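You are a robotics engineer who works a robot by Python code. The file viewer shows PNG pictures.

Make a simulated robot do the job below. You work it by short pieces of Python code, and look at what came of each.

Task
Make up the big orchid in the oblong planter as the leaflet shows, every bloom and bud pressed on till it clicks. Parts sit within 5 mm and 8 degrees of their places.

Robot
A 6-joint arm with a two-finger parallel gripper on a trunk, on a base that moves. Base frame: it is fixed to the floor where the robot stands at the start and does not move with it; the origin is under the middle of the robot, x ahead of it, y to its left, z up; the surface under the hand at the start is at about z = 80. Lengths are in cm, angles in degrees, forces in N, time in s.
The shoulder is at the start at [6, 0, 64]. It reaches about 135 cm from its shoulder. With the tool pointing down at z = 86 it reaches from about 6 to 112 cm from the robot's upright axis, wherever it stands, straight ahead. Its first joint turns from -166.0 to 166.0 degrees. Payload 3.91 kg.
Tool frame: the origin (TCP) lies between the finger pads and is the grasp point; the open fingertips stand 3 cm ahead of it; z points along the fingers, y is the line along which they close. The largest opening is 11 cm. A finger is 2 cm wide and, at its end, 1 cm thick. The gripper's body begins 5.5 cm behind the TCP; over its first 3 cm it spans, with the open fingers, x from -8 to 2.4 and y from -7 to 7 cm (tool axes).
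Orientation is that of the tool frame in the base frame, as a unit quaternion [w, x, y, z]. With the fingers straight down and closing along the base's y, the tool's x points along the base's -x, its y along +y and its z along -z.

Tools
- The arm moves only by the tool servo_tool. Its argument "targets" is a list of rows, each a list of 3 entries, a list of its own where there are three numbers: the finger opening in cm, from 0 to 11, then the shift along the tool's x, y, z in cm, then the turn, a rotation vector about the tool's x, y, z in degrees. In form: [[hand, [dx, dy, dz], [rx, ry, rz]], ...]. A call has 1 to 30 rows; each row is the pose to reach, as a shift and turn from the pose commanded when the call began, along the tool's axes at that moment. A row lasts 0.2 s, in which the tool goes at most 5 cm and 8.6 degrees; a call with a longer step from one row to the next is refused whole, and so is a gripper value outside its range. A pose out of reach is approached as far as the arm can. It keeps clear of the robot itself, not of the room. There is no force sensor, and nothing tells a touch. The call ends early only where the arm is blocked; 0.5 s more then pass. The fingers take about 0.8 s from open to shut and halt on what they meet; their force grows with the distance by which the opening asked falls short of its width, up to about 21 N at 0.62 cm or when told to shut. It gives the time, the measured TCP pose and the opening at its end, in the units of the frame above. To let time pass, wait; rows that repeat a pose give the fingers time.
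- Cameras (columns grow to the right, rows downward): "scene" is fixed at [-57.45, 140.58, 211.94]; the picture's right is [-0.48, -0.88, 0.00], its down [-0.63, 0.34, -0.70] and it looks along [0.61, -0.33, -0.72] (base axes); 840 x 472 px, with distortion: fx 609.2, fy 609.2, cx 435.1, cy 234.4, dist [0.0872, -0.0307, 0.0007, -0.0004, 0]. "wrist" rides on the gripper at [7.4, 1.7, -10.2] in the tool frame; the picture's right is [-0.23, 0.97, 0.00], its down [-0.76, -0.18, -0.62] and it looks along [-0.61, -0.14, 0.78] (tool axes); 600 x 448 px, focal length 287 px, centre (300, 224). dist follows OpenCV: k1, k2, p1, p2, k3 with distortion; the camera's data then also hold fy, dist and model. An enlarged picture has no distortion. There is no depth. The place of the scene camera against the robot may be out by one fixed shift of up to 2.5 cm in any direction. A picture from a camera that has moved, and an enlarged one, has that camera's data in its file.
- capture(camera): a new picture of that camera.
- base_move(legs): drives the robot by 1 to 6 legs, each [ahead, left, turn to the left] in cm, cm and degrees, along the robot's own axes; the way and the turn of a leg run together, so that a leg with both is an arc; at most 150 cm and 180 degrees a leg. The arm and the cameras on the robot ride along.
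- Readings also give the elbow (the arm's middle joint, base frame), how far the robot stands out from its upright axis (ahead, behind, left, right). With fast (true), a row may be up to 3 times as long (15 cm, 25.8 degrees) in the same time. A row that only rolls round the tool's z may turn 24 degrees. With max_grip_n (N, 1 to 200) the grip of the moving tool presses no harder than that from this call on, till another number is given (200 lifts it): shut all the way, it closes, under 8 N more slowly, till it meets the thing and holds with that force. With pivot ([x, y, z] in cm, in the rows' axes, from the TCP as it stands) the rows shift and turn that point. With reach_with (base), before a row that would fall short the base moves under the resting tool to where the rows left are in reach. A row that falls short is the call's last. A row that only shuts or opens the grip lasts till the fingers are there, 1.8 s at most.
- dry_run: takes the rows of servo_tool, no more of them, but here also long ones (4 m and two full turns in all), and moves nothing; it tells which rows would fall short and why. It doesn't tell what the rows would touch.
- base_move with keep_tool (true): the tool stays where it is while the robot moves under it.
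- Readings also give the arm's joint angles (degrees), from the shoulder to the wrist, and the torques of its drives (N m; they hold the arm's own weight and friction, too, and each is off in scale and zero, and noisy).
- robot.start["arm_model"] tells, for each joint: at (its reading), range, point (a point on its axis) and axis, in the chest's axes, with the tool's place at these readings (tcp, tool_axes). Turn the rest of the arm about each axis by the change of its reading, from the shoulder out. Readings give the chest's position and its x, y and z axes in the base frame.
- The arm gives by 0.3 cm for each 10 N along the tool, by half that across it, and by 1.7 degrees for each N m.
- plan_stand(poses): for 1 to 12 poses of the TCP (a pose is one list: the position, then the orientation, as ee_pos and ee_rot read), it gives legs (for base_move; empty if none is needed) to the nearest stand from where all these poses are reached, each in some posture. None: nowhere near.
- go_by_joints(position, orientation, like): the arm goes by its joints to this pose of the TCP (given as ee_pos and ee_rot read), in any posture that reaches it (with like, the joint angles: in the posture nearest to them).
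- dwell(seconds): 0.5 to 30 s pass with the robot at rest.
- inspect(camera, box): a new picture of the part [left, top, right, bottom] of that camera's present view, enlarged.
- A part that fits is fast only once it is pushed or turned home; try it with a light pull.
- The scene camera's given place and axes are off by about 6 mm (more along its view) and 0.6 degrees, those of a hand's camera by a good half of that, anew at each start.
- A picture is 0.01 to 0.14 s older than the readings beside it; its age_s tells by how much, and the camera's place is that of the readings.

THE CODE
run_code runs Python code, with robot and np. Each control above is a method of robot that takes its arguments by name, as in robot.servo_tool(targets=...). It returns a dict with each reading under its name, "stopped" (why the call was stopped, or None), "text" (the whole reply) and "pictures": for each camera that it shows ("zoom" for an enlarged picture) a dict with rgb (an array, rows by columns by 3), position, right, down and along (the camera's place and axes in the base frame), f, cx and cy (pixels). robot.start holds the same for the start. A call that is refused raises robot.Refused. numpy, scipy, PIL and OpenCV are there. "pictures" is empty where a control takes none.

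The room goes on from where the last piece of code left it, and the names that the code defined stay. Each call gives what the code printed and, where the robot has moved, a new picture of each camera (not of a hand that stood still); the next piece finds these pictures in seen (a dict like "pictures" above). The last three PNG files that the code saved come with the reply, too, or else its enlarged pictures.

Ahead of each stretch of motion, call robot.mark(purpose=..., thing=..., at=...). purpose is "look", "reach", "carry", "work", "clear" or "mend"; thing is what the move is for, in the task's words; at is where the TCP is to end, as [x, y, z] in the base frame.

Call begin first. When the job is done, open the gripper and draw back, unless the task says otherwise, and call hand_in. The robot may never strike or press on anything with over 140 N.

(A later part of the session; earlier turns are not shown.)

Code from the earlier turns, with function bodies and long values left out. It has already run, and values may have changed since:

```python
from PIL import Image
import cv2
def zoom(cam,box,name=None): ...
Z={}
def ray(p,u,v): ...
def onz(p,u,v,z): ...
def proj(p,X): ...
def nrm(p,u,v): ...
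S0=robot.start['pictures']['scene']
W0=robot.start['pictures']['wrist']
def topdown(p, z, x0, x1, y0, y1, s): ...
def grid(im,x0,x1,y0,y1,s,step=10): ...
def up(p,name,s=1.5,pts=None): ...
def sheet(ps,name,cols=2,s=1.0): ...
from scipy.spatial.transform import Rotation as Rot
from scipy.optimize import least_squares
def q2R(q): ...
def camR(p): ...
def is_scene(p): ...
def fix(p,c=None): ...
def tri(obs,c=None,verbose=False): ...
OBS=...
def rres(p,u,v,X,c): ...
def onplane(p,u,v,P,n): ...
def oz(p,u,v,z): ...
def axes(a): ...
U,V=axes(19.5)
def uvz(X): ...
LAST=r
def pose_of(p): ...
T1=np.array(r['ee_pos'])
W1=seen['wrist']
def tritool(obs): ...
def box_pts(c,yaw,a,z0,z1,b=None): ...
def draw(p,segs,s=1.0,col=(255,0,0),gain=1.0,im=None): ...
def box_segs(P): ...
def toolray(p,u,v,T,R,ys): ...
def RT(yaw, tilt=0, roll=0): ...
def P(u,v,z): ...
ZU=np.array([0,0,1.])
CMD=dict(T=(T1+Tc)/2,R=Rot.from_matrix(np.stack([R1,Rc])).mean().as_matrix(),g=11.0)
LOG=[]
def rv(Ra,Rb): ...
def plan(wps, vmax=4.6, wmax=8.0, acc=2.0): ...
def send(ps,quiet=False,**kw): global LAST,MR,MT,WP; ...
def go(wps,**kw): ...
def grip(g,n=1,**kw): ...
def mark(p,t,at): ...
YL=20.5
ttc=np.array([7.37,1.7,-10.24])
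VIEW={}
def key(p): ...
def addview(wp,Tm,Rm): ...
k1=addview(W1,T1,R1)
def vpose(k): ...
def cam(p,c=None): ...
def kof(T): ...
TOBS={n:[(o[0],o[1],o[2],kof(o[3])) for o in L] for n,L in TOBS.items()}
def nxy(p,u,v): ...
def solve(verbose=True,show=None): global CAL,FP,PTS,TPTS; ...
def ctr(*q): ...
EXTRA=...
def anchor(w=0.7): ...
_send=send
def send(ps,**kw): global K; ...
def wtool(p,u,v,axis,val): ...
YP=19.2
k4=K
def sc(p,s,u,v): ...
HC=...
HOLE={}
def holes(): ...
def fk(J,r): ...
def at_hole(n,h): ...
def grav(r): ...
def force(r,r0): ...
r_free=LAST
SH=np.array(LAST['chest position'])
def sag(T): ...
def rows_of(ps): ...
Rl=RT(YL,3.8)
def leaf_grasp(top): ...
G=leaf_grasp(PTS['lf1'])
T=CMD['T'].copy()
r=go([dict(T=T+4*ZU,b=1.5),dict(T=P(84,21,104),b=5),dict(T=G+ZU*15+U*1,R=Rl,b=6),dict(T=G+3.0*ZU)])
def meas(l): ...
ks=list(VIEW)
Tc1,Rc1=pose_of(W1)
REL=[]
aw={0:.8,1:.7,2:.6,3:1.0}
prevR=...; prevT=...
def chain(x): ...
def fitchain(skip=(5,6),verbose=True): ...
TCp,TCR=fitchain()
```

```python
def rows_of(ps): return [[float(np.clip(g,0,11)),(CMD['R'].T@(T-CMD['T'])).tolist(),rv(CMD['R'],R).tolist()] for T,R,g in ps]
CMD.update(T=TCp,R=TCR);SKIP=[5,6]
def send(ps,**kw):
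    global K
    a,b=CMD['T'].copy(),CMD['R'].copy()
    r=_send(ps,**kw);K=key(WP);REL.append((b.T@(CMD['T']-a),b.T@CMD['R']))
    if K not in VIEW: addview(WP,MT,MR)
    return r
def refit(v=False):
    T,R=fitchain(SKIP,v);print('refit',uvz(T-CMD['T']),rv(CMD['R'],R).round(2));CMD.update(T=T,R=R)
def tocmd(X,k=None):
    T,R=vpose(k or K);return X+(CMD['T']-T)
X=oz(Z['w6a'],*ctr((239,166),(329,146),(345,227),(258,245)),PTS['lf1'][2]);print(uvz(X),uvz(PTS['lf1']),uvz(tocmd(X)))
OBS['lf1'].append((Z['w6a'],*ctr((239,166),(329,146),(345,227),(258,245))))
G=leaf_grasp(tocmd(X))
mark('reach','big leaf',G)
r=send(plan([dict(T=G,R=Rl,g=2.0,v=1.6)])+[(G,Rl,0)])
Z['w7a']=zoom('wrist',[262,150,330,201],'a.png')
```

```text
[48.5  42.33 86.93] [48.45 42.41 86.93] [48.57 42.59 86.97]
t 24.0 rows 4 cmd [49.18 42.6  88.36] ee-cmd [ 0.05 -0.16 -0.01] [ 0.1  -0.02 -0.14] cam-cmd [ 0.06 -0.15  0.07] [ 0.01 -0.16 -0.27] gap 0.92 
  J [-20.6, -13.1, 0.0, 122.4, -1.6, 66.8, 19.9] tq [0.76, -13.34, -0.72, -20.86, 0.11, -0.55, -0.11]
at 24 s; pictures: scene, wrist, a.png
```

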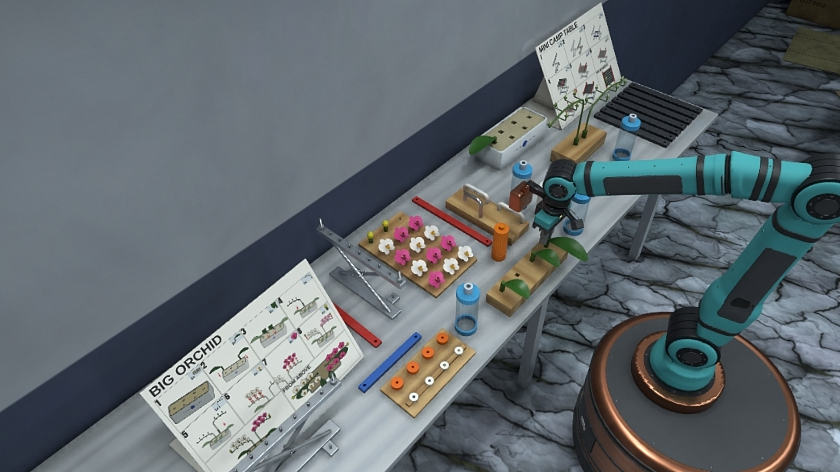

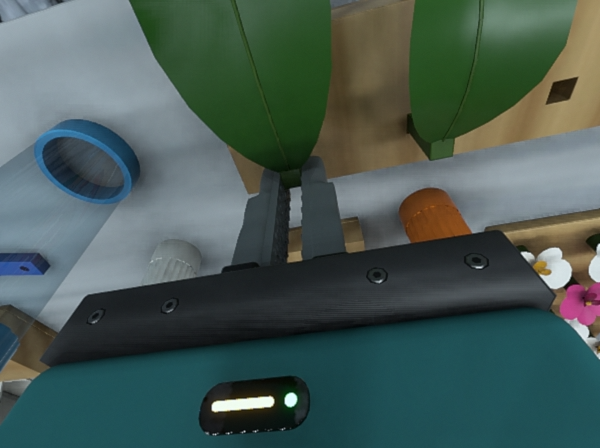

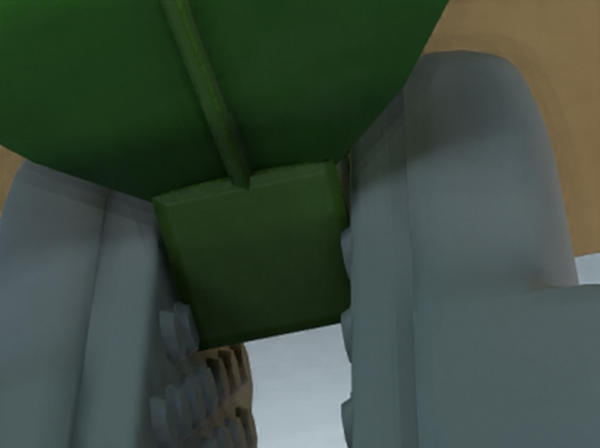

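```python
Tk,Rk=vpose(K);zt=(Rk.T@(PTS['lf1']-Tk));print(zt)
for q in [(152,201),(333,160),(200,349)]: print(wtool(Z['w7a'],*q,2,zt[2]).round(2))
c=oz(*sc(Z['st1'],1.4,355,487),80);print('leaflet foot',uvz(c),'rear',uvz(oz(*sc(Z['st1'],1.4,110,243),80)))
Ut,Vt=axes(20.5)
print('top-left',uvz(onplane(S0,535,48,c,Vt)))
print('right foot',uvz(oz(*sc(Z['st1'],1.4,843,55),80)))
fL=tri([(Z['w0b'],177,154),(Z['s0b'],109,316)],verbose=True);fR=tri([(Z['w0b'],102,197),(Z['s0b'],158,273)],verbose=True)
print('foot tops',uvz(fL),uvz(fR))
S=Z['st1']
tall=dict(b1=(463,160),f1=(565,207),b2=(388,189),f2=(486,255),b3=(304,252),f3=(397,341),tip=(257,413))
short=dict(f1=(739,188),b2=(647,110),f2=(817,107),b3=(720,48),f3=(882,64),tip=(857,46))
for nm,D_,f0 in(('tall',tall,fL),('short',short,fR)):
    for n,q in D_.items():
        o={'b':3,'f':-3,'t':0}[n[0]];X=onplane(*sc(S,1.4,*q),f0+o*Ut,Ut);print(nm,n,uvz(X),round((X-f0)@Vt,2))
for q in [(490,520),(512,385),(535,252),(528,235),(470,252),(410,290)]: print('tall',uvz(onplane(*sc(S,1.4,*q),fL,Ut)))
for q in [(556,470),(578,375),(592,322),(612,283),(662,226),(740,146)]: print('short',uvz(onplane(*sc(S,1.4,*q),fR,Ut)))
```

```text
[ 0.87788494 -0.0193061   1.40923992]
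[ 1.25 -0.48  1.41]
[1.27 0.52 1.41]
[ 0.29 -0.47  1.41]
leaflet foot [ 78.38 -10.64  80.  ] rear [ 96.72 -18.59  80.  ]
top-left [ 93.52 -10.38 106.12]
right foot [ 80.32 -54.15  80.  ]
[63.9  21.4  87.37] [0.031, 0.063]
[65.58 16.69 87.5 ] [0.049, 0.098]
foot tops [67.37 -1.16 87.37] [67.38 -6.16 87.5 ]
tall b1 [ 70.34   0.87 104.94] 1.98
tall f1 [ 64.28   4.32 107.26] 5.53
tall b2 [ 70.24   6.36 106.4 ] 7.47
tall f2 [ 64.18   9.83 108.03] 11.04
tall b3 [ 70.15  11.87 106.51] 12.98
tall f3 [ 64.08  15.36 107.35] 16.58
tall tip [ 67.02  18.94 104.85] 20.11
short f1 [ 64.46 -10.27 100.9 ] -4.06
short b2 [ 70.52 -13.88 100.06] -7.77
short f2 [ 64.55 -15.82 101.8 ] -9.61
short b3 [ 70.62 -19.39 100.25] -13.28
short f3 [ 64.65 -21.16 101.18] -14.95
short tip [ 67.72 -25.66  98.66] -19.5
tall [67.37 -1.19 88.98]
tall [67.37 -0.7  95.57]
tall [ 67.36  -0.35 101.68]
tall [ 67.34   0.53 102.86]
tall [ 67.27   4.98 104.38]
tall [ 67.19   9.14 104.88]
short [67.38 -6.04 88.73]
short [67.38 -6.18 93.15]
short [67.39 -6.42 95.48]
short [67.41 -7.46 96.72]
short [ 67.47 -10.88  97.59]
short [ 67.56 -16.49  98.46]
at 24 s; pictures: none, as the robot has not moved
```

```python
print(uvz(tri([(Z['w0b'],173,269),sc(Z['st1'],1.4,355,487)],verbose=True)))
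Z['lt']=zoom('scene',[500,0,680,140]);up(Z['lt'],'a.png',1.5)
up(Z['w0b'],'b.png',1.6)
print('leaf tip in holder',uvz(onplane(Z['lf1'],474,369,PTS['lf3'],Vt)),uvz(PTS['lf3']),'small',uvz(onplane(Z['lf1'],293,410,PTS['lf4'],Vt)))
print('leaf L tip',uvz(onplane(Z['g6'],128,396,HOLE['L'],U)),uvz(onplane(Z['g6'],200,320,HOLE['L'],U)),uvz(onplane(Z['g6'],311,271,HOLE['L'],U)))
```

```text
[77.54 16.08 79.96] [0.021, 0.041]
[ 78.46 -10.72  79.96]
leaf tip in holder [35.67 56.15 86.63] [48.16 56.37 86.93] small [40.13 63.2  86.68]
leaf L tip [86.17 31.31 89.95] [86.17 26.52 91.28] [86.17 18.53 89.45]
at 24 s; pictures: a.png, b.png
```

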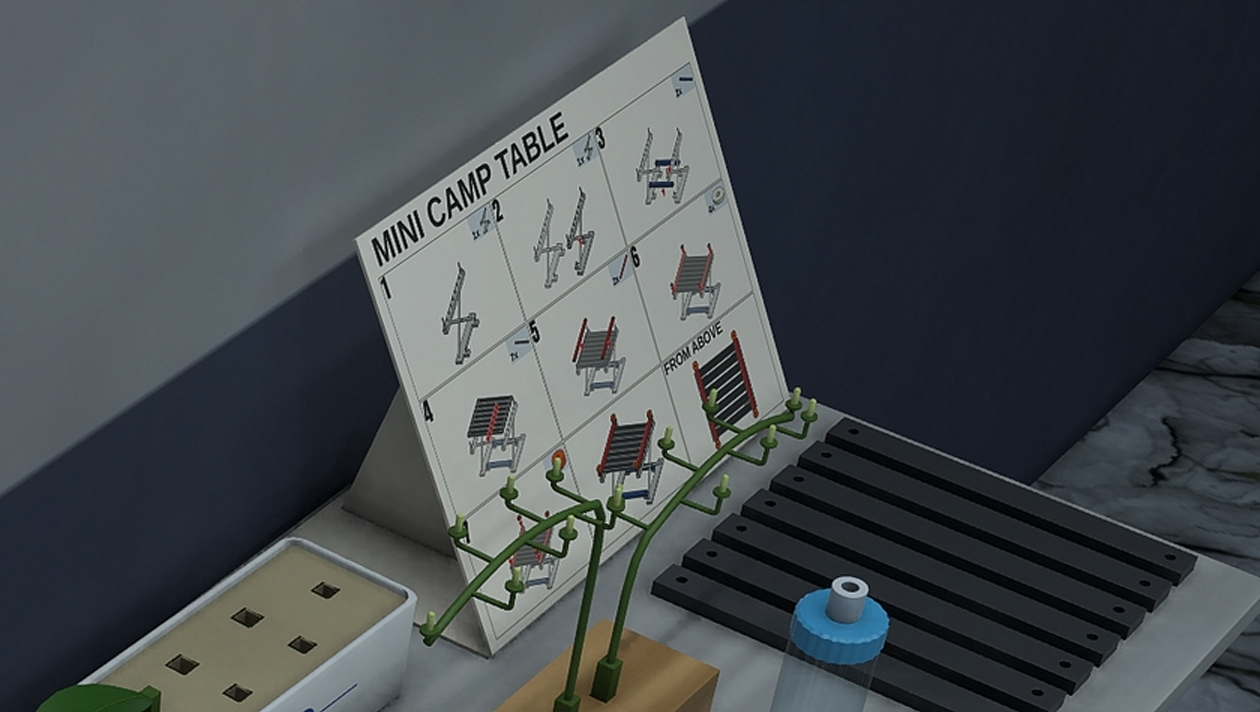

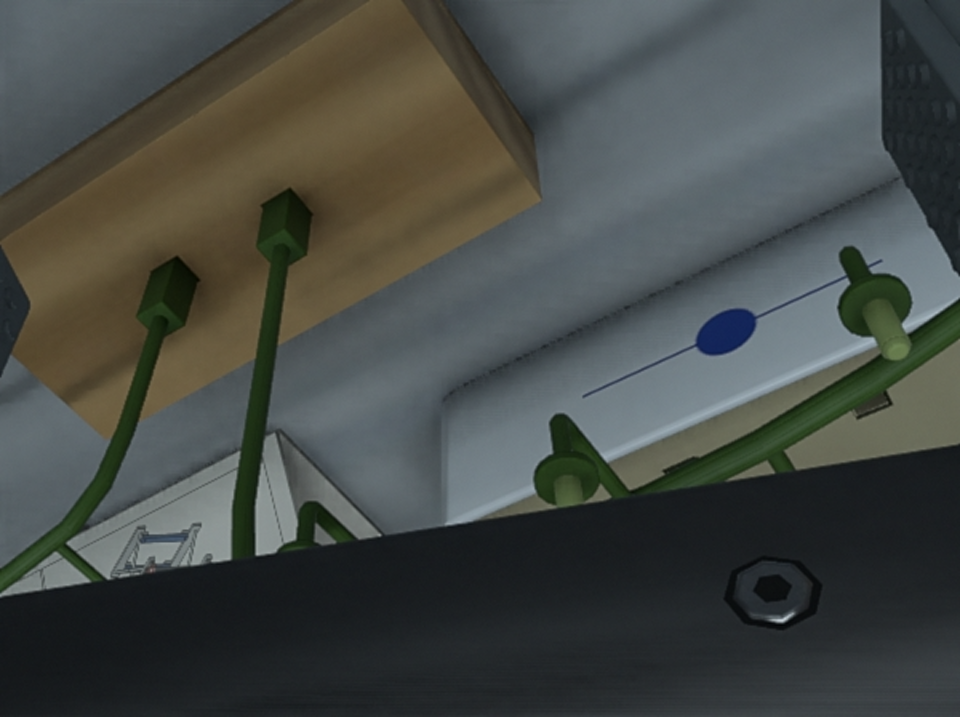

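```python
c=tri([(Z['w0b'],173,269),sc(Z['st1'],1.4,355,487)])
a=oz(*sc(Z['w0b'],1.6,0,590),80.1);b=oz(*sc(Z['w0b'],1.6,385,535),80.1);c2=oz(*sc(Z['w0b'],1.6,277,432),80.1)
print(uvz(a),uvz(c2),uvz(b),uvz(oz(*sc(Z['lt'],1.5,415,627),80.1)),uvz(oz(*sc(Z['lt'],1.5,490,658),80.1)))
d=c2-a;yw=np.degrees(np.arctan2(-d[0],d[1]));print(yw);d=b-c2;print(np.degrees(np.arctan2(d[1],d[0])))
d=oz(*sc(Z['lt'],1.5,356,238),106)-oz(*sc(Z['lt'],1.5,684,17),106);yw=np.degrees(np.arctan2(-d[0],d[1]));print(yw,np.linalg.norm(d))
Uc,Vc=axes(yw)
for q in [(356,238),(400,385),(452,555)]: print(uvz(onplane(*sc(Z['lt'],1.5,*q),c,Vc)))
```

```text
[ 79.5  -28.54  80.1 ] [ 78.45 -10.69  80.1 ] [ 86.42 -10.3   80.1 ] [ 84.32 -10.03  80.1 ] [ 78.38 -10.5   80.1 ]
22.878010715355195
22.327213877289875
20.565230140716658 41.93629649250669
[ 93.4  -10.45 106.36]
[ 88.6  -10.54  97.36]
[ 82.7  -10.64  86.52]
at 24 s; pictures: none, as the robot has not moved
```

```python
l=LOG[3][1];o,tcp=fk(l['joint angles'],l);print(uvz(tcp),uvz(l['ee_pos']))
pw=o[5][0];ax=o[4][1];print('wrist',uvz(pw),'axis',uvz(ax),'j5pt',uvz(o[4][0]),'elbow',uvz(o[3][0]))
def dist_ray_line(p,u,v,A,a):
    q=fix(p);d=ray(q,u,v);n=np.cross(d,a);n/=np.linalg.norm(n);M=np.stack([d,-a,n],1);s=np.linalg.solve(M,A-q['position']);return round(s[2],2),round(s[1],1)
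for q in [(560,95),(660,128),(800,178),(950,235),(1100,305),(1180,340),(1230,378),(1000,8),(1130,68),(1255,120)]:
    print(q,dist_ray_line(*sc(Z['g4'],1.5,*q),pw,ax))
print('planter end',uvz(oz(*sc(Z['g4b'],1.3,27,430),88)),[uvz(oz(Z['g6'],*q,88.0)) for q in[(530,53),(600,83),(678,120),(300,356),(250,330)]])
print('planter bottom',[uvz(oz(Z['pl'],*q,80.0)) for q in[(170,365),(280,420),(330,410),(555,233)]])
```

```text
[85.91 18.42 97.66] [86.05 18.61 97.35]
wrist [ 85.88  18.33 118.16] axis [ 0.99 -0.1  -0.08] j5pt [ 48.99  22.18 121.12] elbow [ 31.26  24.04 117.89]
(560, 95) (np.float64(5.35), np.float64(-2.3))
(660, 128) (np.float64(4.97), np.float64(-7.0))
(800, 178) (np.float64(4.57), np.float64(-13.4))
(950, 235) (np.float64(4.26), np.float64(-20.1))
(1100, 305) (np.float64(4.36), np.float64(-26.7))
(1180, 340) (np.float64(4.34), np.float64(-30.0))
(1230, 378) (np.float64(4.8), np.float64(-32.4))
(1000, 8) (np.float64(-3.25), np.float64(-18.1))
(1130, 68) (np.float64(-3.05), np.float64(-23.8))
(1255, 120) (np.float64(-3.02), np.float64(-29.0))
planter end [91.34 21.67 88.  ] [array([90.09, -3.54, 88.  ]), array([86.16, -3.74, 88.  ]), array([81.69, -3.73, 88.  ]), array([83.84, 22.13, 88.  ]), array([86.64, 22.15, 88.  ])]
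planter bottom [array([89.58, 22.22, 80.  ]), array([82.08, 21.88, 80.  ]), array([80.55, 19.36, 80.  ]), array([80.57, -2.13, 80.  ])]
at 24 s; pictures: none, as the robot has not moved
```

```python
q=fix(Z['lt']);d1=ray(q,*sc(Z['lt'],1.5,0,497)[1:]);d2=ray(q,*sc(Z['lt'],1.5,727,0)[1:]);n=np.cross(d1,d2)
hd=np.cross(n,ZU);print('wall yaw',np.degrees(np.arctan2(-hd[0],hd[1]))%180)
W4=dict(W0);Tk,Rk=vpose(k4);W4['position']=np.array(k4)
for uv in[(599,254),(556,306)]: print(uvz(onplane(W4,*uv,q['position'],n)))
print('table rear edge',uvz(oz(W4,427,10,80)),uvz(oz(W4,423,235,80)))
```

```text
wall yaw 20.754376801573667
[97.87 15.34 99.67]
[102.26   4.36  95.18]
table rear edge [97.42 22.85 80.  ] [97.87 -1.01 80.  ]
at 24 s; pictures: none, as the robot has not moved
```

```python
p=zoom('scene',[650,0,790,110]);up(p,'a.png',1.3);Z['fl']=p
for q in[(1035,478),(1259,280)]:
    X=oz(*sc(Z['lt'],1.5,*q),0);print(uvz(X),[round(float((X@axes(a)[0])/np.cos(np.radians(a-19.5))),1) for a in(20.5,20.75)])
X=oz(W4,425,120,80);print(uvz(X))
```

```text
[ 102.54 -183.95    0.  ] [99.3, 98.5]
[ 102.56 -245.77    0.  ] [98.3, 97.2]
[97.58 14.07 80.  ]
at 24 s; pictures: a.png
```

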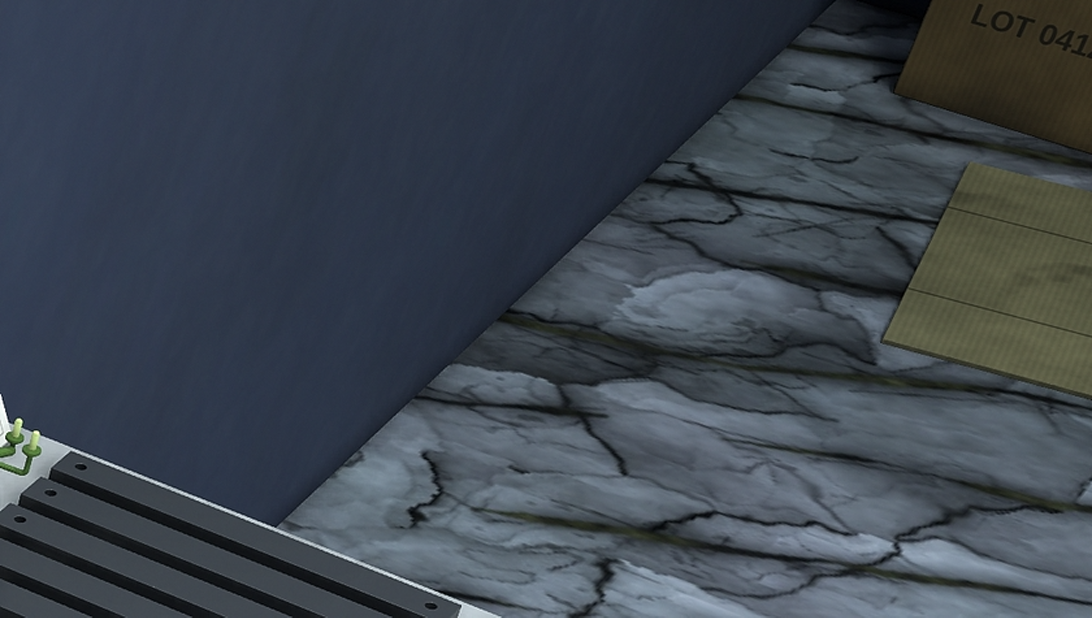

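```python
Up,Vp=axes(YP)
Rpush=Rot.from_rotvec(-np.radians(18)*Up).as_matrix()@RT(YP,6)
def tipat(O,R): return O-R@np.array([0,0,3.])
Op=P(85.7,-6.4,87.3);Tp=tipat(Op,Rpush);print(uvz(Tp))
G=CMD['T'].copy()
wps=[dict(T=G+4.2*ZU-0.25*U,v=2.2,b=1),dict(T=P(51,41,109),R=RT(YP,4),b=7),dict(T=P(70,20,117),b=10),dict(T=P(85.8,-2.5,113),R=Rot.from_rotvec(-np.radians(12)*Up).as_matrix()@RT(YP,5),b=3),dict(T=Tp+ZU*9+V*0.6,R=Rpush,b=2),dict(T=Tp+ZU*3.2,v=3)]
ps=plan(wps)
for T,R,g in ps: print(uvz(T),uvz(T+R@[.8,0,7.6]),uvz(T+R@[13.3,0,1.0]))
print(robot.dry_run(targets=rows_of(ps[:30]))['text'],len(ps))
```

```text
[85.39 -5.48 90.14]
[49.1  42.6  89.65] [48.81 42.59 82.01] [35.9  42.37 87.77]
[48.97 42.59 91.83] [48.68 42.59 84.2 ] [35.77 42.36 89.95]
[49.17 42.41 94.46] [48.87 42.41 86.82] [35.96 42.22 92.57]
[49.7 42.  98.7] [49.42 42.   91.06] [36.5  41.88 96.8 ]
[ 50.3   41.53 103.21] [50.02 41.53 95.57] [ 37.1   41.49 101.3 ]
[ 51.67  40.18 107.32] [51.4  40.18 99.69] [ 38.47  40.21 105.4 ]
[ 54.1   37.56 110.12] [ 53.83  37.57 102.48] [ 40.9   37.63 108.19]
[ 57.02  34.35 111.53] [ 56.75  34.35 103.9 ] [ 43.82  34.42 109.61]
[ 59.97  31.08 112.78] [ 59.71  31.08 105.14] [ 46.78  31.15 110.85]
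[ 62.93  27.82 114.02] [ 62.66  27.82 106.39] [ 49.73  27.89 112.1 ]
[ 65.87  24.5  115.14] [ 65.61  24.48 107.5 ] [ 52.68  24.56 113.21]
[ 68.78  21.03 115.82] [ 68.52  20.94 108.19] [ 55.58  21.08 113.88]
[ 71.61  17.45 116.06] [ 71.36  17.21 108.42] [ 58.42  17.46 114.1 ]
[ 74.34  13.79 115.84] [ 74.11  13.34 108.22] [ 61.15  13.74 113.85]
[ 76.96  10.09 115.24] [ 76.75   9.38 107.63] [ 63.78   9.96 113.22]
[ 79.56   6.38 114.58] [ 79.37   5.42 107.  ] [ 66.39   6.18 112.53]
[ 82.17   2.67 113.92] [ 81.99   1.45 106.38] [ 68.99   2.4  111.85]
[ 84.74  -1.02 113.13] [ 84.59  -2.51 105.64] [ 71.57  -1.37 111.03]
[ 85.7   -3.1  109.49] [ 85.59  -4.89 102.06] [ 72.54  -3.55 107.34]
[ 85.56  -3.87 104.98] [85.5  -5.91 97.61] [ 72.42  -4.42 102.78]
[ 85.44  -4.62 100.6 ] [85.41 -6.9  93.31] [72.3  -5.26 98.35]
[85.39 -5.05 97.46] [85.38 -7.41 90.19] [72.27 -5.72 95.19]
[85.39 -5.34 94.62] [85.38 -7.71 87.35] [72.26 -6.01 92.35]
[85.39 -5.48 93.34] [85.38 -7.84 86.07] [72.26 -6.14 91.07]
every row is in reach 24
at 24 s; pictures: scene, wrist
```

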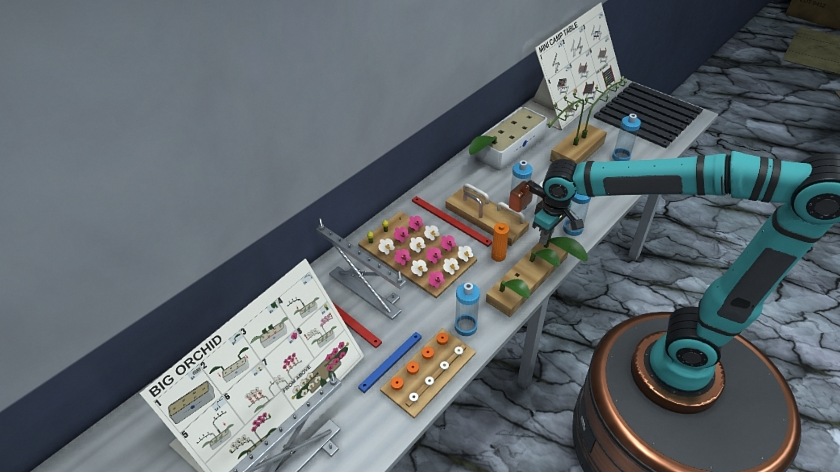

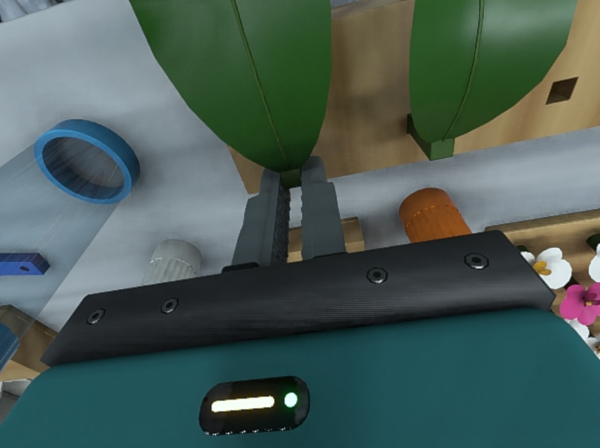

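```python
wps[2]=dict(T=P(71.5,22,116.5),b=10)
mark('carry','big leaf',Tp+ZU*3.2)
r=go(wps);k8=K
Z['w8a']=zoom('wrist',[320,90,560,270],'a.png')
Z['g8']=zoom('scene',[470,55,610,175]);up(Z['g8'],'b.png',1.4)
```

```text
t 30.0 rows 24 cmd [85.39 -5.48 93.34] ee-cmd [-0.01 -0.05 -0.2 ] [-0.31  0.02 -0.27] cam-cmd [-0.07 -0.01 -0.12] [-0.28 -0.08 -0.17] gap 0.91 
  J [18.8, 21.7, 0.0, 77.7, -15.7, 69.5, -15.5] tq [0.06, -51.16, -1.34, -21.41, -0.29, -0.72, -0.05]
at 30 s; pictures: scene, wrist, a.png, b.png
```

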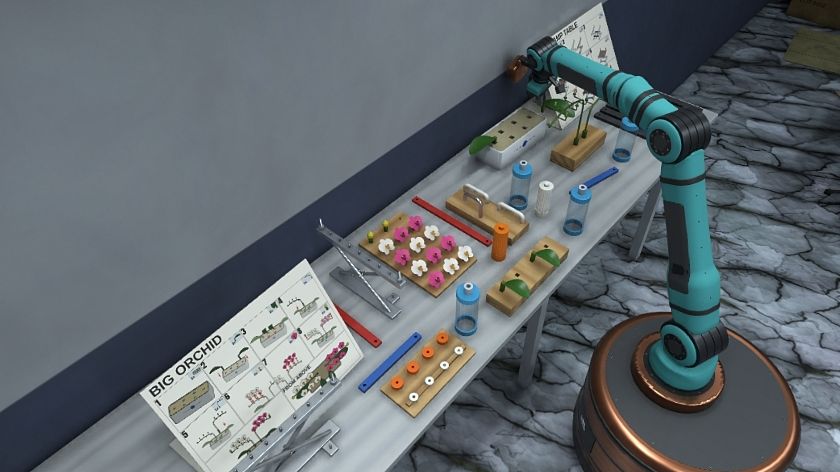

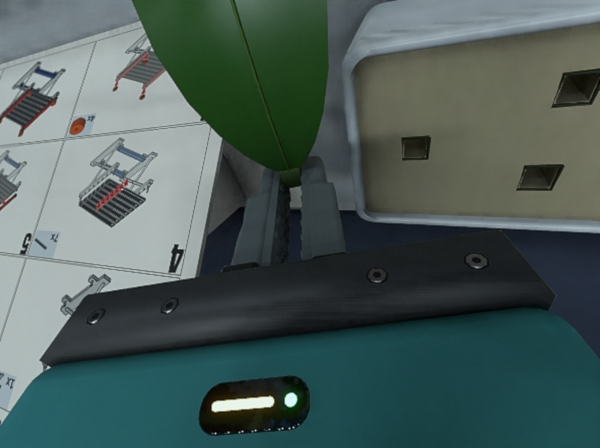

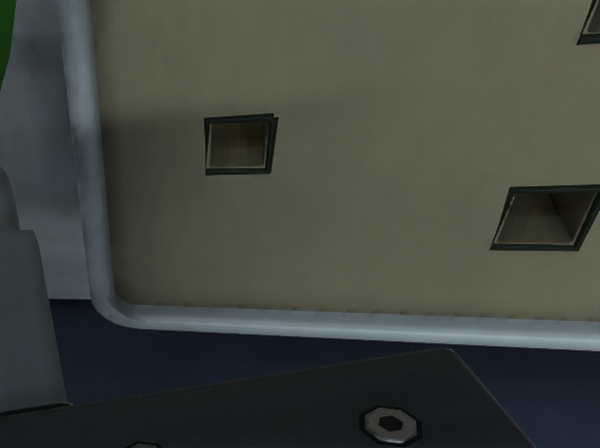

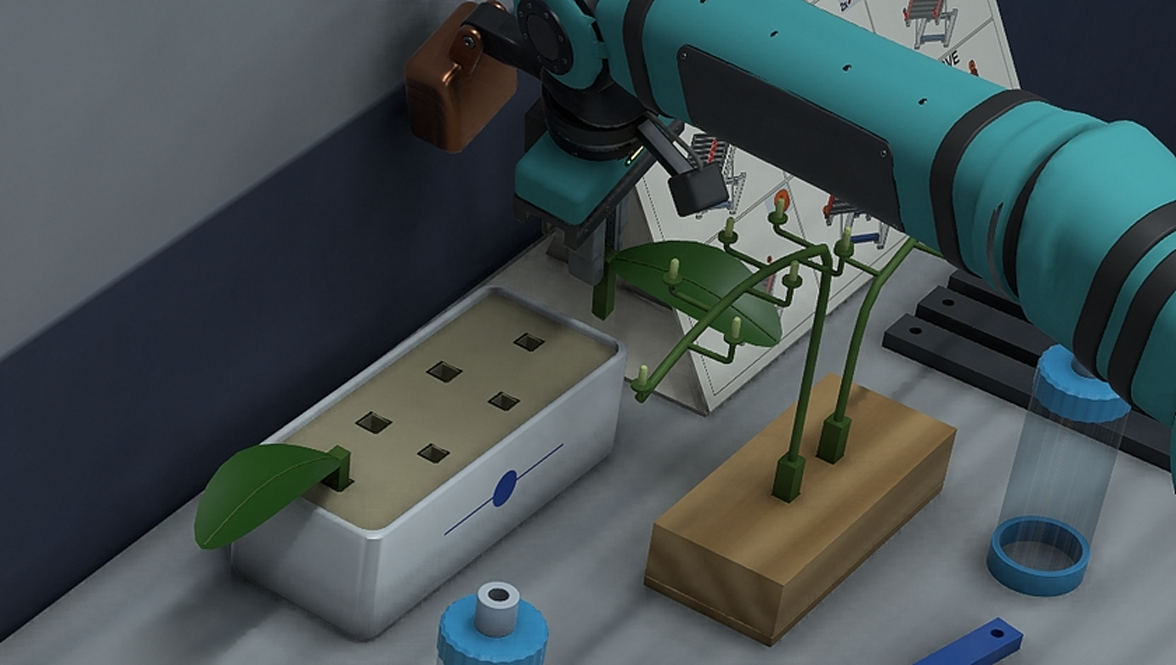

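```python
for n,i,q in[('R',2,(204,118)),('R',3,(276,116)),('R',0,(270,174)),('R',1,(205,175)),('BR',2,(509,186)),('BR',1,(490,250)),('BR',0,(578,251)),('FR',1,(577,45))]:
    nm=n+str(i);OBS.setdefault(nm,[sc(Z['g4b'],1.3,*HC[n][i])]).append((Z['w8a'],*q))
EXTRA.append(lambda W:[(W[a][2]-W['BL0'][2])/.03 for a in('R0','R1','R2','R3','BR1','BR2','FR1')])
TOBS['led'].append(sc(Z['g8'],1.4,628,163)+(k8,))
solve(show=['BL0','R0','R1','R2','R3','BR0','BR1','BR2','FR1','dot','lf1','lf2','lf4']);holes()
W8=WP
def plane(p,a,b): q=fix(p);n=np.cross(ray(q,*a),ray(q,*b));return q['position'],n/np.linalg.norm(n)
o1,n1=plane(W8,(222.5,140),(197,277))
for q in [(356,238),(400,385),(452,555),(490,655)]: print('leaflet edge',uvz(onplane(*sc(Z['lt'],1.5,*q),o1,n1)))
print('planter end',[uvz(oz(Z['w8a'],*q,87.8)) for q in[(61,10),(73,140),(90,290)]])
print('table edge',uvz(oz(Z['w8a'],70,299,80)))
refit()
```

```text
CAL [ 0.52 -0.35 -1.93  0.03  0.13  0.14  0.05  0.27 -0.36 -0.14  0.11 -0.28] FP [0.95 0.08 3.01] 
sd  [0.2  0.21 0.33 0.08 0.07 0.07 0.04 0.03 0.07 0.09 0.08 0.09 0.02 0.02
 0.04]
view [-0.01  0.04  0.04 -0.    0.06 -0.06]
view [ 0.03 -0.05 -0.04  0.05 -0.06 -0.  ]
view [-0.03  0.02 -0.01 -0.    0.    0.  ]
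view [-0.04 -0.03 -0.01 -0.05 -0.01  0.06]
view [ 0.    0.03 -0.02  0.02  0.02 -0.  ]
view [ 0.03 -0.01  0.05  0.02 -0.03 -0.02]
BL0 [88.94 13.28 87.45] [0.01, 0.03]
R0 [86.78  0.21 87.45] [0.01, 0.0]
R1 [86.75 -1.13 87.46] [0.03, 0.01]
R2 [85.33 -1.18 87.45] [0.01, 0.0]
R3 [85.37  0.22 87.45] [0.01, 0.0]
BR0 [88.91  6.3  87.45] [0.01, 0.02, 0.01]
BR1 [88.87  4.74 87.46] [0.02, 0.01]
BR2 [87.24  4.67 87.44] [0.04, 0.01]
FR1 [84.3   4.87 87.46] [0.03, 0.01]
dot [80.57  9.01 84.41] [0.01, 0.01]
lf1 [48.48 42.36 86.91] [0.01, 0.04, 0.01, 0.01]
lf2 [48.37 49.36 86.91] [0.02, 0.03, 0.01]
lf4 [48.06 63.33 86.92] [0.02, 0.02, 0.01]
scr1 [ 2.3   4.6  -6.36] [0.01, 0.01, 0.04, 0.08]
scr2 [ 2.29  2.54 -6.35] [0.01, 0.01, 0.02, 0.03]
led [ 2.49  0.69 -8.77] [0.01, 0.01, 0.04, 0.04, 0.02, 0.05]
scr3 [ 2.3  -2.5  -6.37] [0.0, 0.0]
scr4 [ 2.32 -4.56 -6.37] [0.0, 0.03]
[[-0.01, -0.02], [0.0, 0.05], [-0.01, -0.01], [-0.01, -0.04], [-0.07, -0.02], [-0.01, -0.1], [-0.07, -0.11], [-0.02, 0.03], [-0.02, 0.0], [-0.0, -0.01], [-0.0, -0.03], [0.04, 0.04]]
{'BL': [88.13, 12.5, 87.45], 'FL': [83.62, 12.55, 87.45], 'L': [86.17, 18.53, 87.45], 'BR': [88.09, 5.51, 87.45], 'FR': [83.58, 5.54, 87.45], 'R': [86.05, -0.47, 87.45]}
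leaflet edge [ 92.63  -9.25 107.18]
leaflet edge [ 88.62 -10.63  97.35]
leaflet edge [ 83.46 -12.08  85.48]
leaflet edge [ 78.78 -11.24  79.79]
planter end [array([82.6 , -3.86, 87.8 ]), array([85.5 , -3.93, 87.8 ]), array([90.08, -3.96, 87.8 ])]
table edge [97.95 -6.71 80.  ]
refit [ 0.02 -0.02 -0.04] [-0.04 -0.01 -0.02]
at 30 s; pictures: none, as the robot has not moved
```

```python
r_free=LAST;Tp=Tp+0.1*ZU
mark('work','planter',Tp+Vp*4.3)
r=go([dict(T=Tp,v=1.5,b=0.3),dict(T=Tp+Vp*1.15,v=0.4)]);print(force(r,r_free))
Z['w9a']=zoom('wrist',[320,90,560,270],'a.png')
print('R hole',proj(fix(Z['w9a']),HOLE['R']),'BR',proj(fix(Z['w9a']),HOLE['BR']))
Z['g9']=zoom('scene',[470,85,570,165]);up(Z['g9'],'b.png',1.2,[HOLE[n] for n in HOLE])
```

```text
t 31.3 rows 6 cmd [85.4  -4.33 90.24] ee-cmd [-0.06 -0.48  0.03] [0.   0.01 0.08] cam-cmd [-0.03 -0.44 -0.03] [0.03 0.09 0.01] gap 0.89 
  J [18.1, 21.8, 0.0, 80.6, -16.6, 66.7, -13.6] tq [-8.38, -51.16, -0.49, -20.5, 1.78, -0.2, -0.19]
(array([ -1.5, -10.1,   0.5]), array([-8.4, -0. ,  0.8,  0.8,  2.1,  0.5, -0.1]))
R hole [196.89608677 231.33748368] BR [541.77707617 319.36187973]
at 31 s; pictures: scene, wrist, a.png, b.png
```

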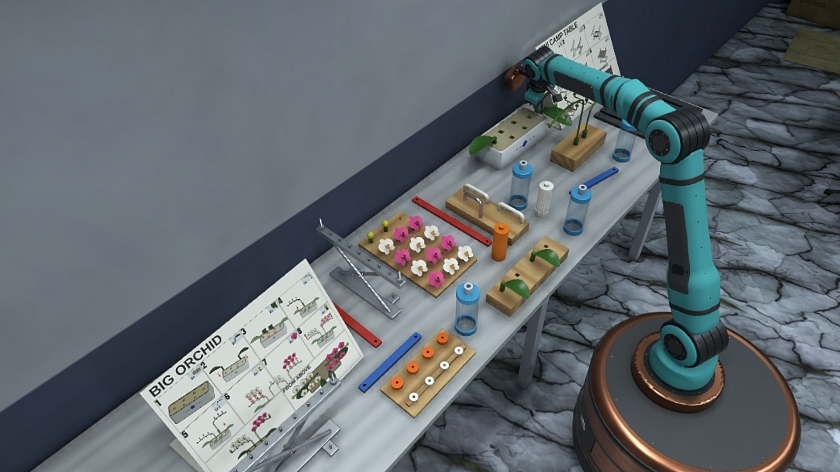

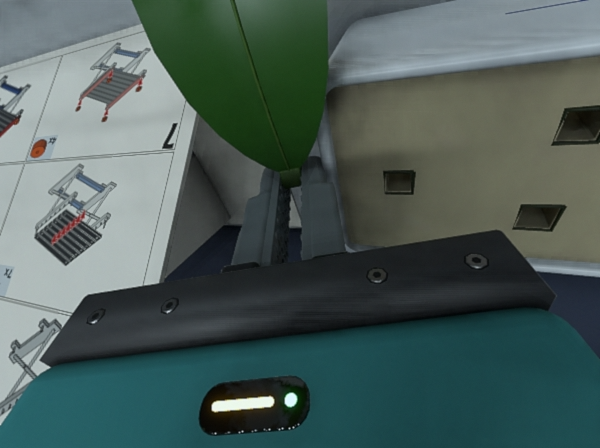

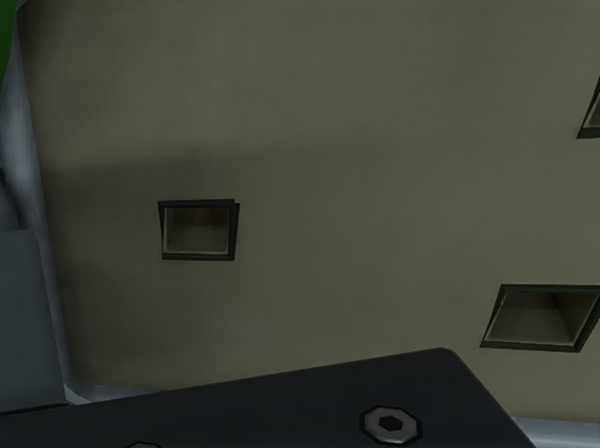

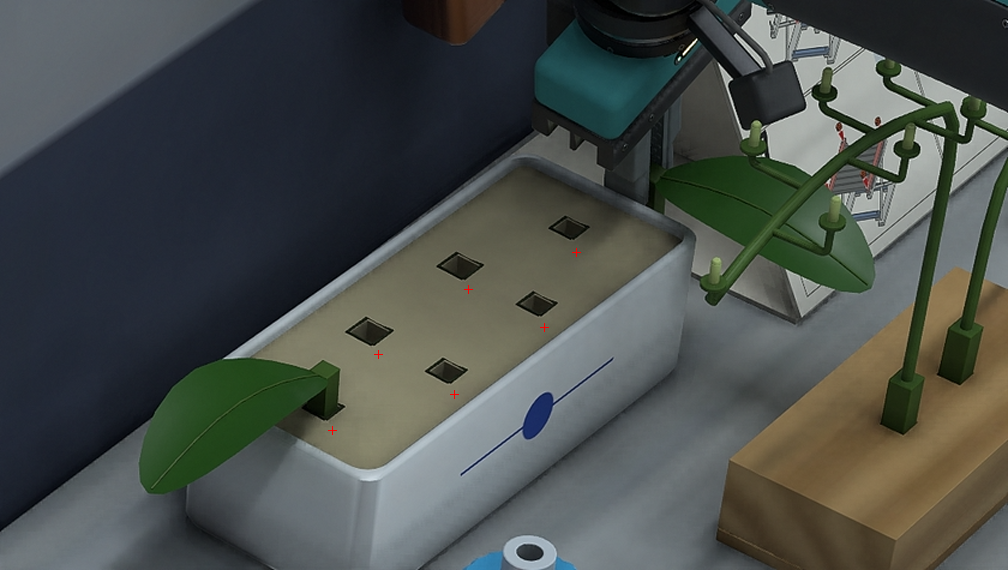

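```python
SKIP+=[len(LOG)-1,len(LOG)]
r=go([dict(T=Tp+Vp*1.85,v=0.4)]);print(force(r,r_free))
Z['w9a']=zoom('wrist',[320,90,560,270],'a.png')
print('R hole',proj(fix(Z['w9a']),HOLE['R']),'BR',proj(fix(Z['w9a']),HOLE['BR']))
def up(p,name,s=1.5,pts=None,gain=1.0):
    im=cv2.resize(np.clip(p['rgb']*float(gain),0,255).astype(np.uint8),None,fx=s,fy=s,interpolation=cv2.INTER_CUBIC)
    if pts is not None:
        for q in np.atleast_2d(proj(fix(p),np.array(pts))):
            cv2.drawMarker(im,(int(round((q[0]+.5)*s-.5)),int(round((q[1]+.5)*s-.5))),(255,0,0),cv2.MARKER_CROSS,9,1)
    if name: Image.fromarray(im).save(name)
    return im
Z['g9']=zoom('scene',[470,85,570,165]);up(Z['g9'],'b.png',1.2,[HOLE[n] for n in HOLE])
```

```text
t 32.1 rows 2 cmd [85.4  -3.63 90.24] ee-cmd [ 0.04 -0.38  0.02] [0.32 0.18 0.04] cam-cmd [ 0.02 -0.37  0.04] [ 0.39  0.19 -0.08] gap 0.89 
  J [17.5, 21.5, 0.0, 81.0, -17.0, 66.8, -12.8] tq [-11.69, -51.88, -0.7, -19.71, 2.37, -0.09, -0.1]
(array([  0.6, -15.1,   0.3]), array([-11.8,  -1. ,   0.6,   1.6,   2.7,   0.6,  -0. ]))
R hole [155.65243247 228.38443198] BR [492.76895426 316.22005419]
at 32 s; pictures: scene, wrist, a.png, b.png
```

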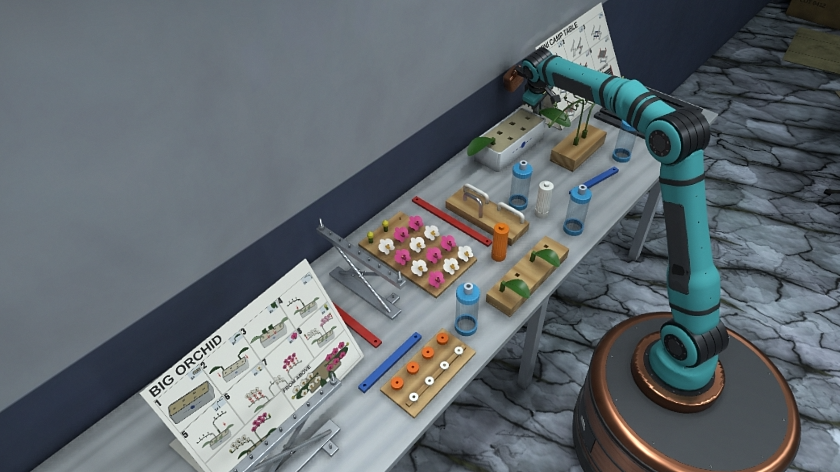

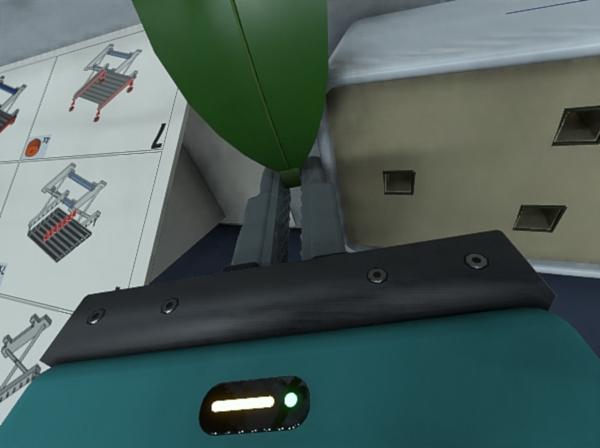

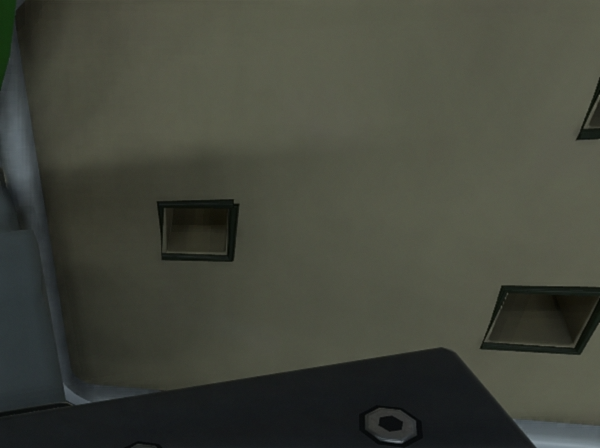

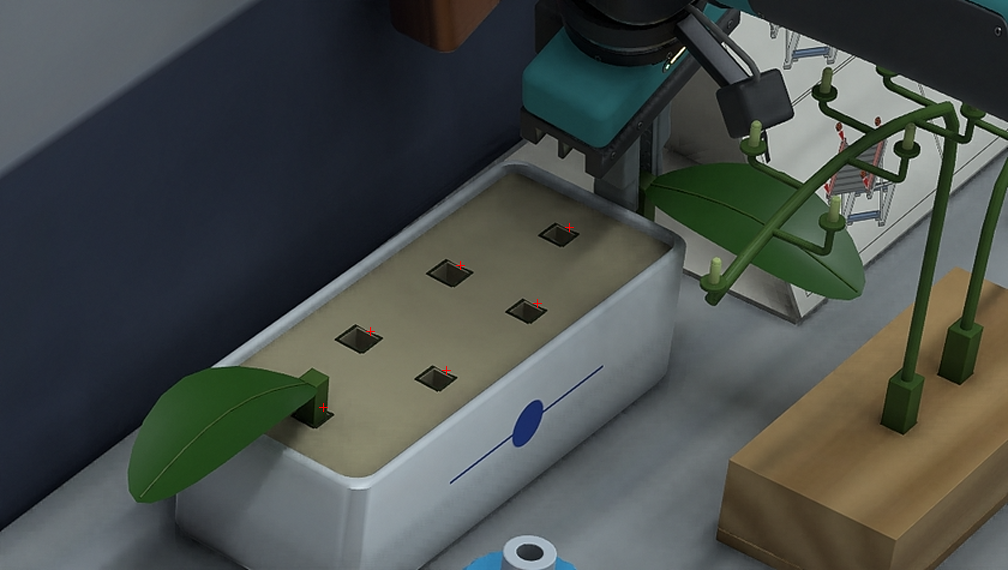

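```python
SKIP+=[len(LOG)]
r=go([dict(T=Tp+Vp*4.75,v=0.9)]);print(force(r,r_free))
Z['w10a']=zoom('wrist',[320,90,560,270])
Z['g10']=zoom('scene',[455,95,555,175]);up(Z['g10'],'b.png',1.2,[HOLE[n]+3.7*Vp for n in HOLE]);up(Z['w10a'],'a.png',1,[HOLE[n]+3.7*Vp for n in HOLE])
```

```text
t 33.3 rows 4 cmd [85.42 -0.73 90.24] ee-cmd [-0.09 -0.25  0.  ] [0.46 0.11 0.16] cam-cmd [-0.06 -0.27  0.06] [0.36 0.09 0.02] gap 0.89 
  J [15.4, 20.6, 0.0, 82.4, -17.5, 66.8, -10.5] tq [-10.93, -50.03, -1.36, -21.36, 2.42, 0.03, -0.08]
(array([ -3.5, -12.7,  -0.2]), array([-11. ,  -0.1,  -0. ,  -0.1,   2.7,   0.8,  -0. ]))
at 33 s; pictures: scene, wrist, b.png, a.png
```

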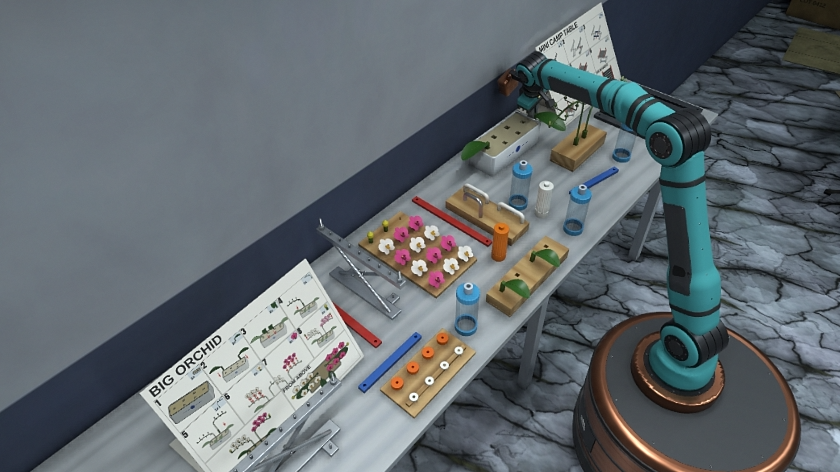

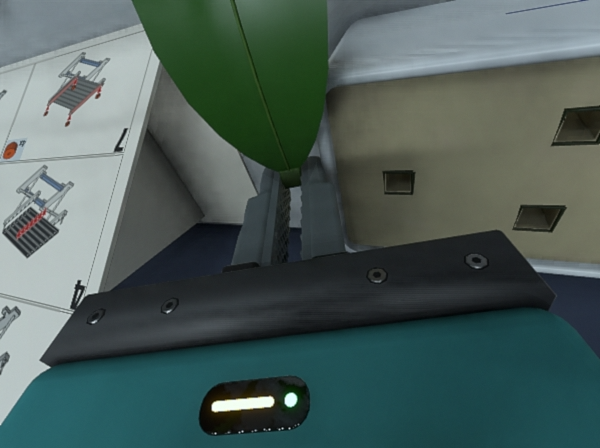

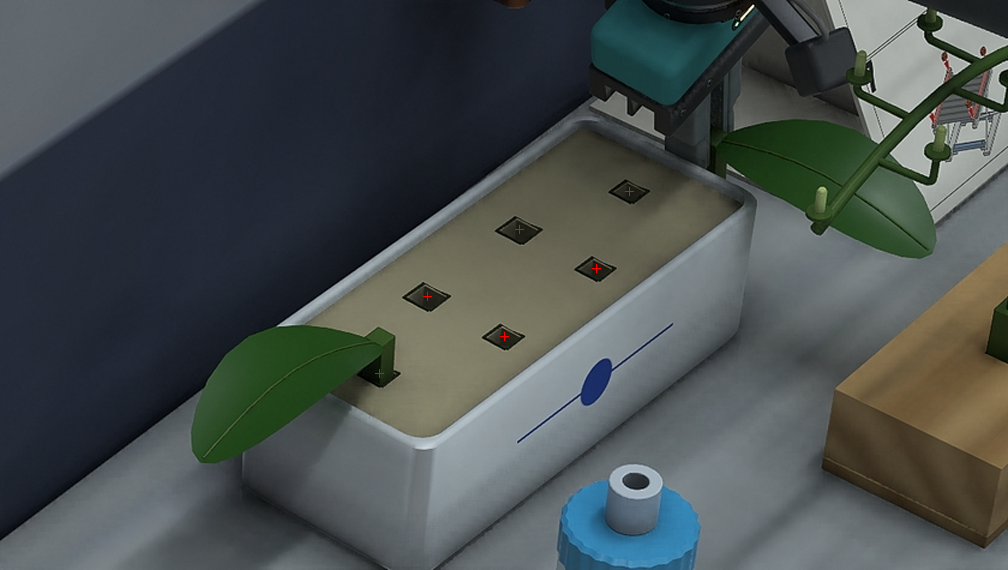

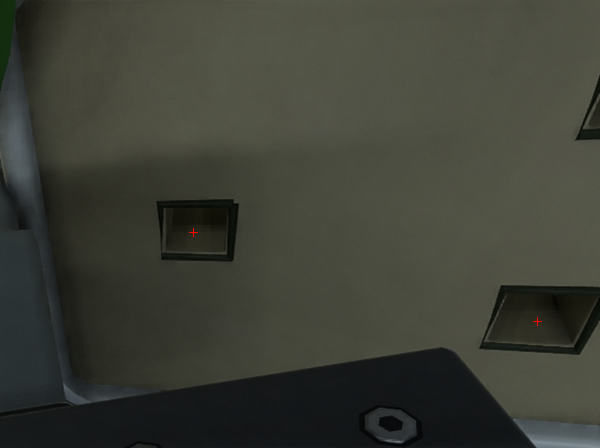

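```python
HOLE0={n:HOLE[n].copy() for n in HOLE}
for n in HOLE: HOLE[n]=HOLE0[n]+3.74*Vp
Rp=RT(YP+90,0);B=np.array([0.78,0,7.55])
H=at_hole('R',1.2);T=CMD['T'].copy()
wps=[dict(T=T-0.6*Vp+1.2*ZU,v=1.5,b=0.6),dict(T=T-0.4*Vp+8*ZU,b=2.5),dict(T=P(85.3,3.6,98.8),R=RT(YP+48,4),b=2),dict(T=H+ZU*1.6,R=RT(YP+82,0),b=.8),dict(T=H,R=Rp)]
ps=plan(wps)
for T_,R,g in ps: print(uvz(T_),uvz(T_+R@[.8,0,7.6]),uvz(T_+R@[13.3,0,1.0]),max(uvz(T_+R@[-11.8,y,z])[0] for y in(-3.6,3.6) for z in(-4.8,-12)))
mark('carry','big leaf',H)
r=send(ps)
Z['g11']=zoom('scene',[480,100,560,150]);Z['w11']=zoom('wrist',[215,90,415,260],'a.png')
Tk,Rk=vpose(K)
segs=box_segs([Tk+Rk@[.78+a*.5,b*.5,z] for z in(1.41,7.2) for a,b in((-1,-1),(-1,1),(1,1),(1,-1))])
for n in HOLE: segs+=box_segs(box_pts(HOLE[n],YP,1.62 if n[0]=='B' else 1.41,87.45,87.45))
Image.fromarray(draw(Z['g11'],segs,1.5,gain=1.5)).save('b.png')
```

```text
[85.41 -1.18 91.2 ] [85.4  -3.54 83.93] [72.29 -1.86 88.93] 96.67
[85.41 -1.27 93.22] [85.4  -3.63 85.95] [72.29 -1.95 90.95] 96.67
[85.41 -1.03 96.83] [85.42 -3.32 89.54] [72.29 -2.01 94.62] 96.71
[85.39 -0.29 97.94] [85.49 -2.27 90.56] [72.44 -2.79 95.97] 96.95
[85.38  0.43 98.33] [85.52 -1.22 90.87] [72.78 -3.58 96.54] 97.05
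[85.36  1.14 98.51] [85.5  -0.18 90.98] [73.31 -4.32 96.81] 97.0
[85.34  1.84 98.59] [85.44  0.85 91.01] [74.01 -4.99 96.92] 96.79
[85.35  2.48 98.64] [85.38  1.77 91.03] [74.92 -5.66 96.96] 96.44
[85.39  3.02 98.63] [85.33  2.5  91.01] [76.05 -6.35 96.95] 95.95
[85.47  3.44 98.56] [85.33  3.02 90.93] [77.4  -7.04 96.9 ] 95.29
[85.59  3.73 98.43] [85.4   3.29 90.8 ] [78.94 -7.73 96.86] 94.48
[85.75  3.86 98.22] [85.56  3.31 90.6 ] [80.66 -8.39 96.83] 93.52
[85.91  3.96 97.92] [85.75  3.28 90.31] [82.46 -8.88 96.72] 92.41
[86.04  4.03 97.43] [85.94  3.26 89.83] [84.29 -9.15 96.39] 91.16
[86.07  4.05 96.62] [86.04  3.25 89.02] [85.52 -9.24 95.62] 90.16
[86.07  4.05 96.2 ] [86.07  3.25 88.6 ] [86.   -9.25 95.2 ] 89.73
t 36.9 rows 16 cmd [86.07  4.05 96.2 ] ee-cmd [ 0.03 -0.02  0.06] [ 0.12 -0.23  0.08] cam-cmd [ 0.14 -0.05  0.04] [-0.09 -0.31  0.09] gap 0.9 
  J [16.0, 23.4, 0.0, 70.7, 0.2, 85.6, -105.6] tq [0.93, -52.2, -0.95, -21.93, 0.27, -0.26, -0.1]
at 37 s; pictures: scene, wrist, a.png, b.png
```

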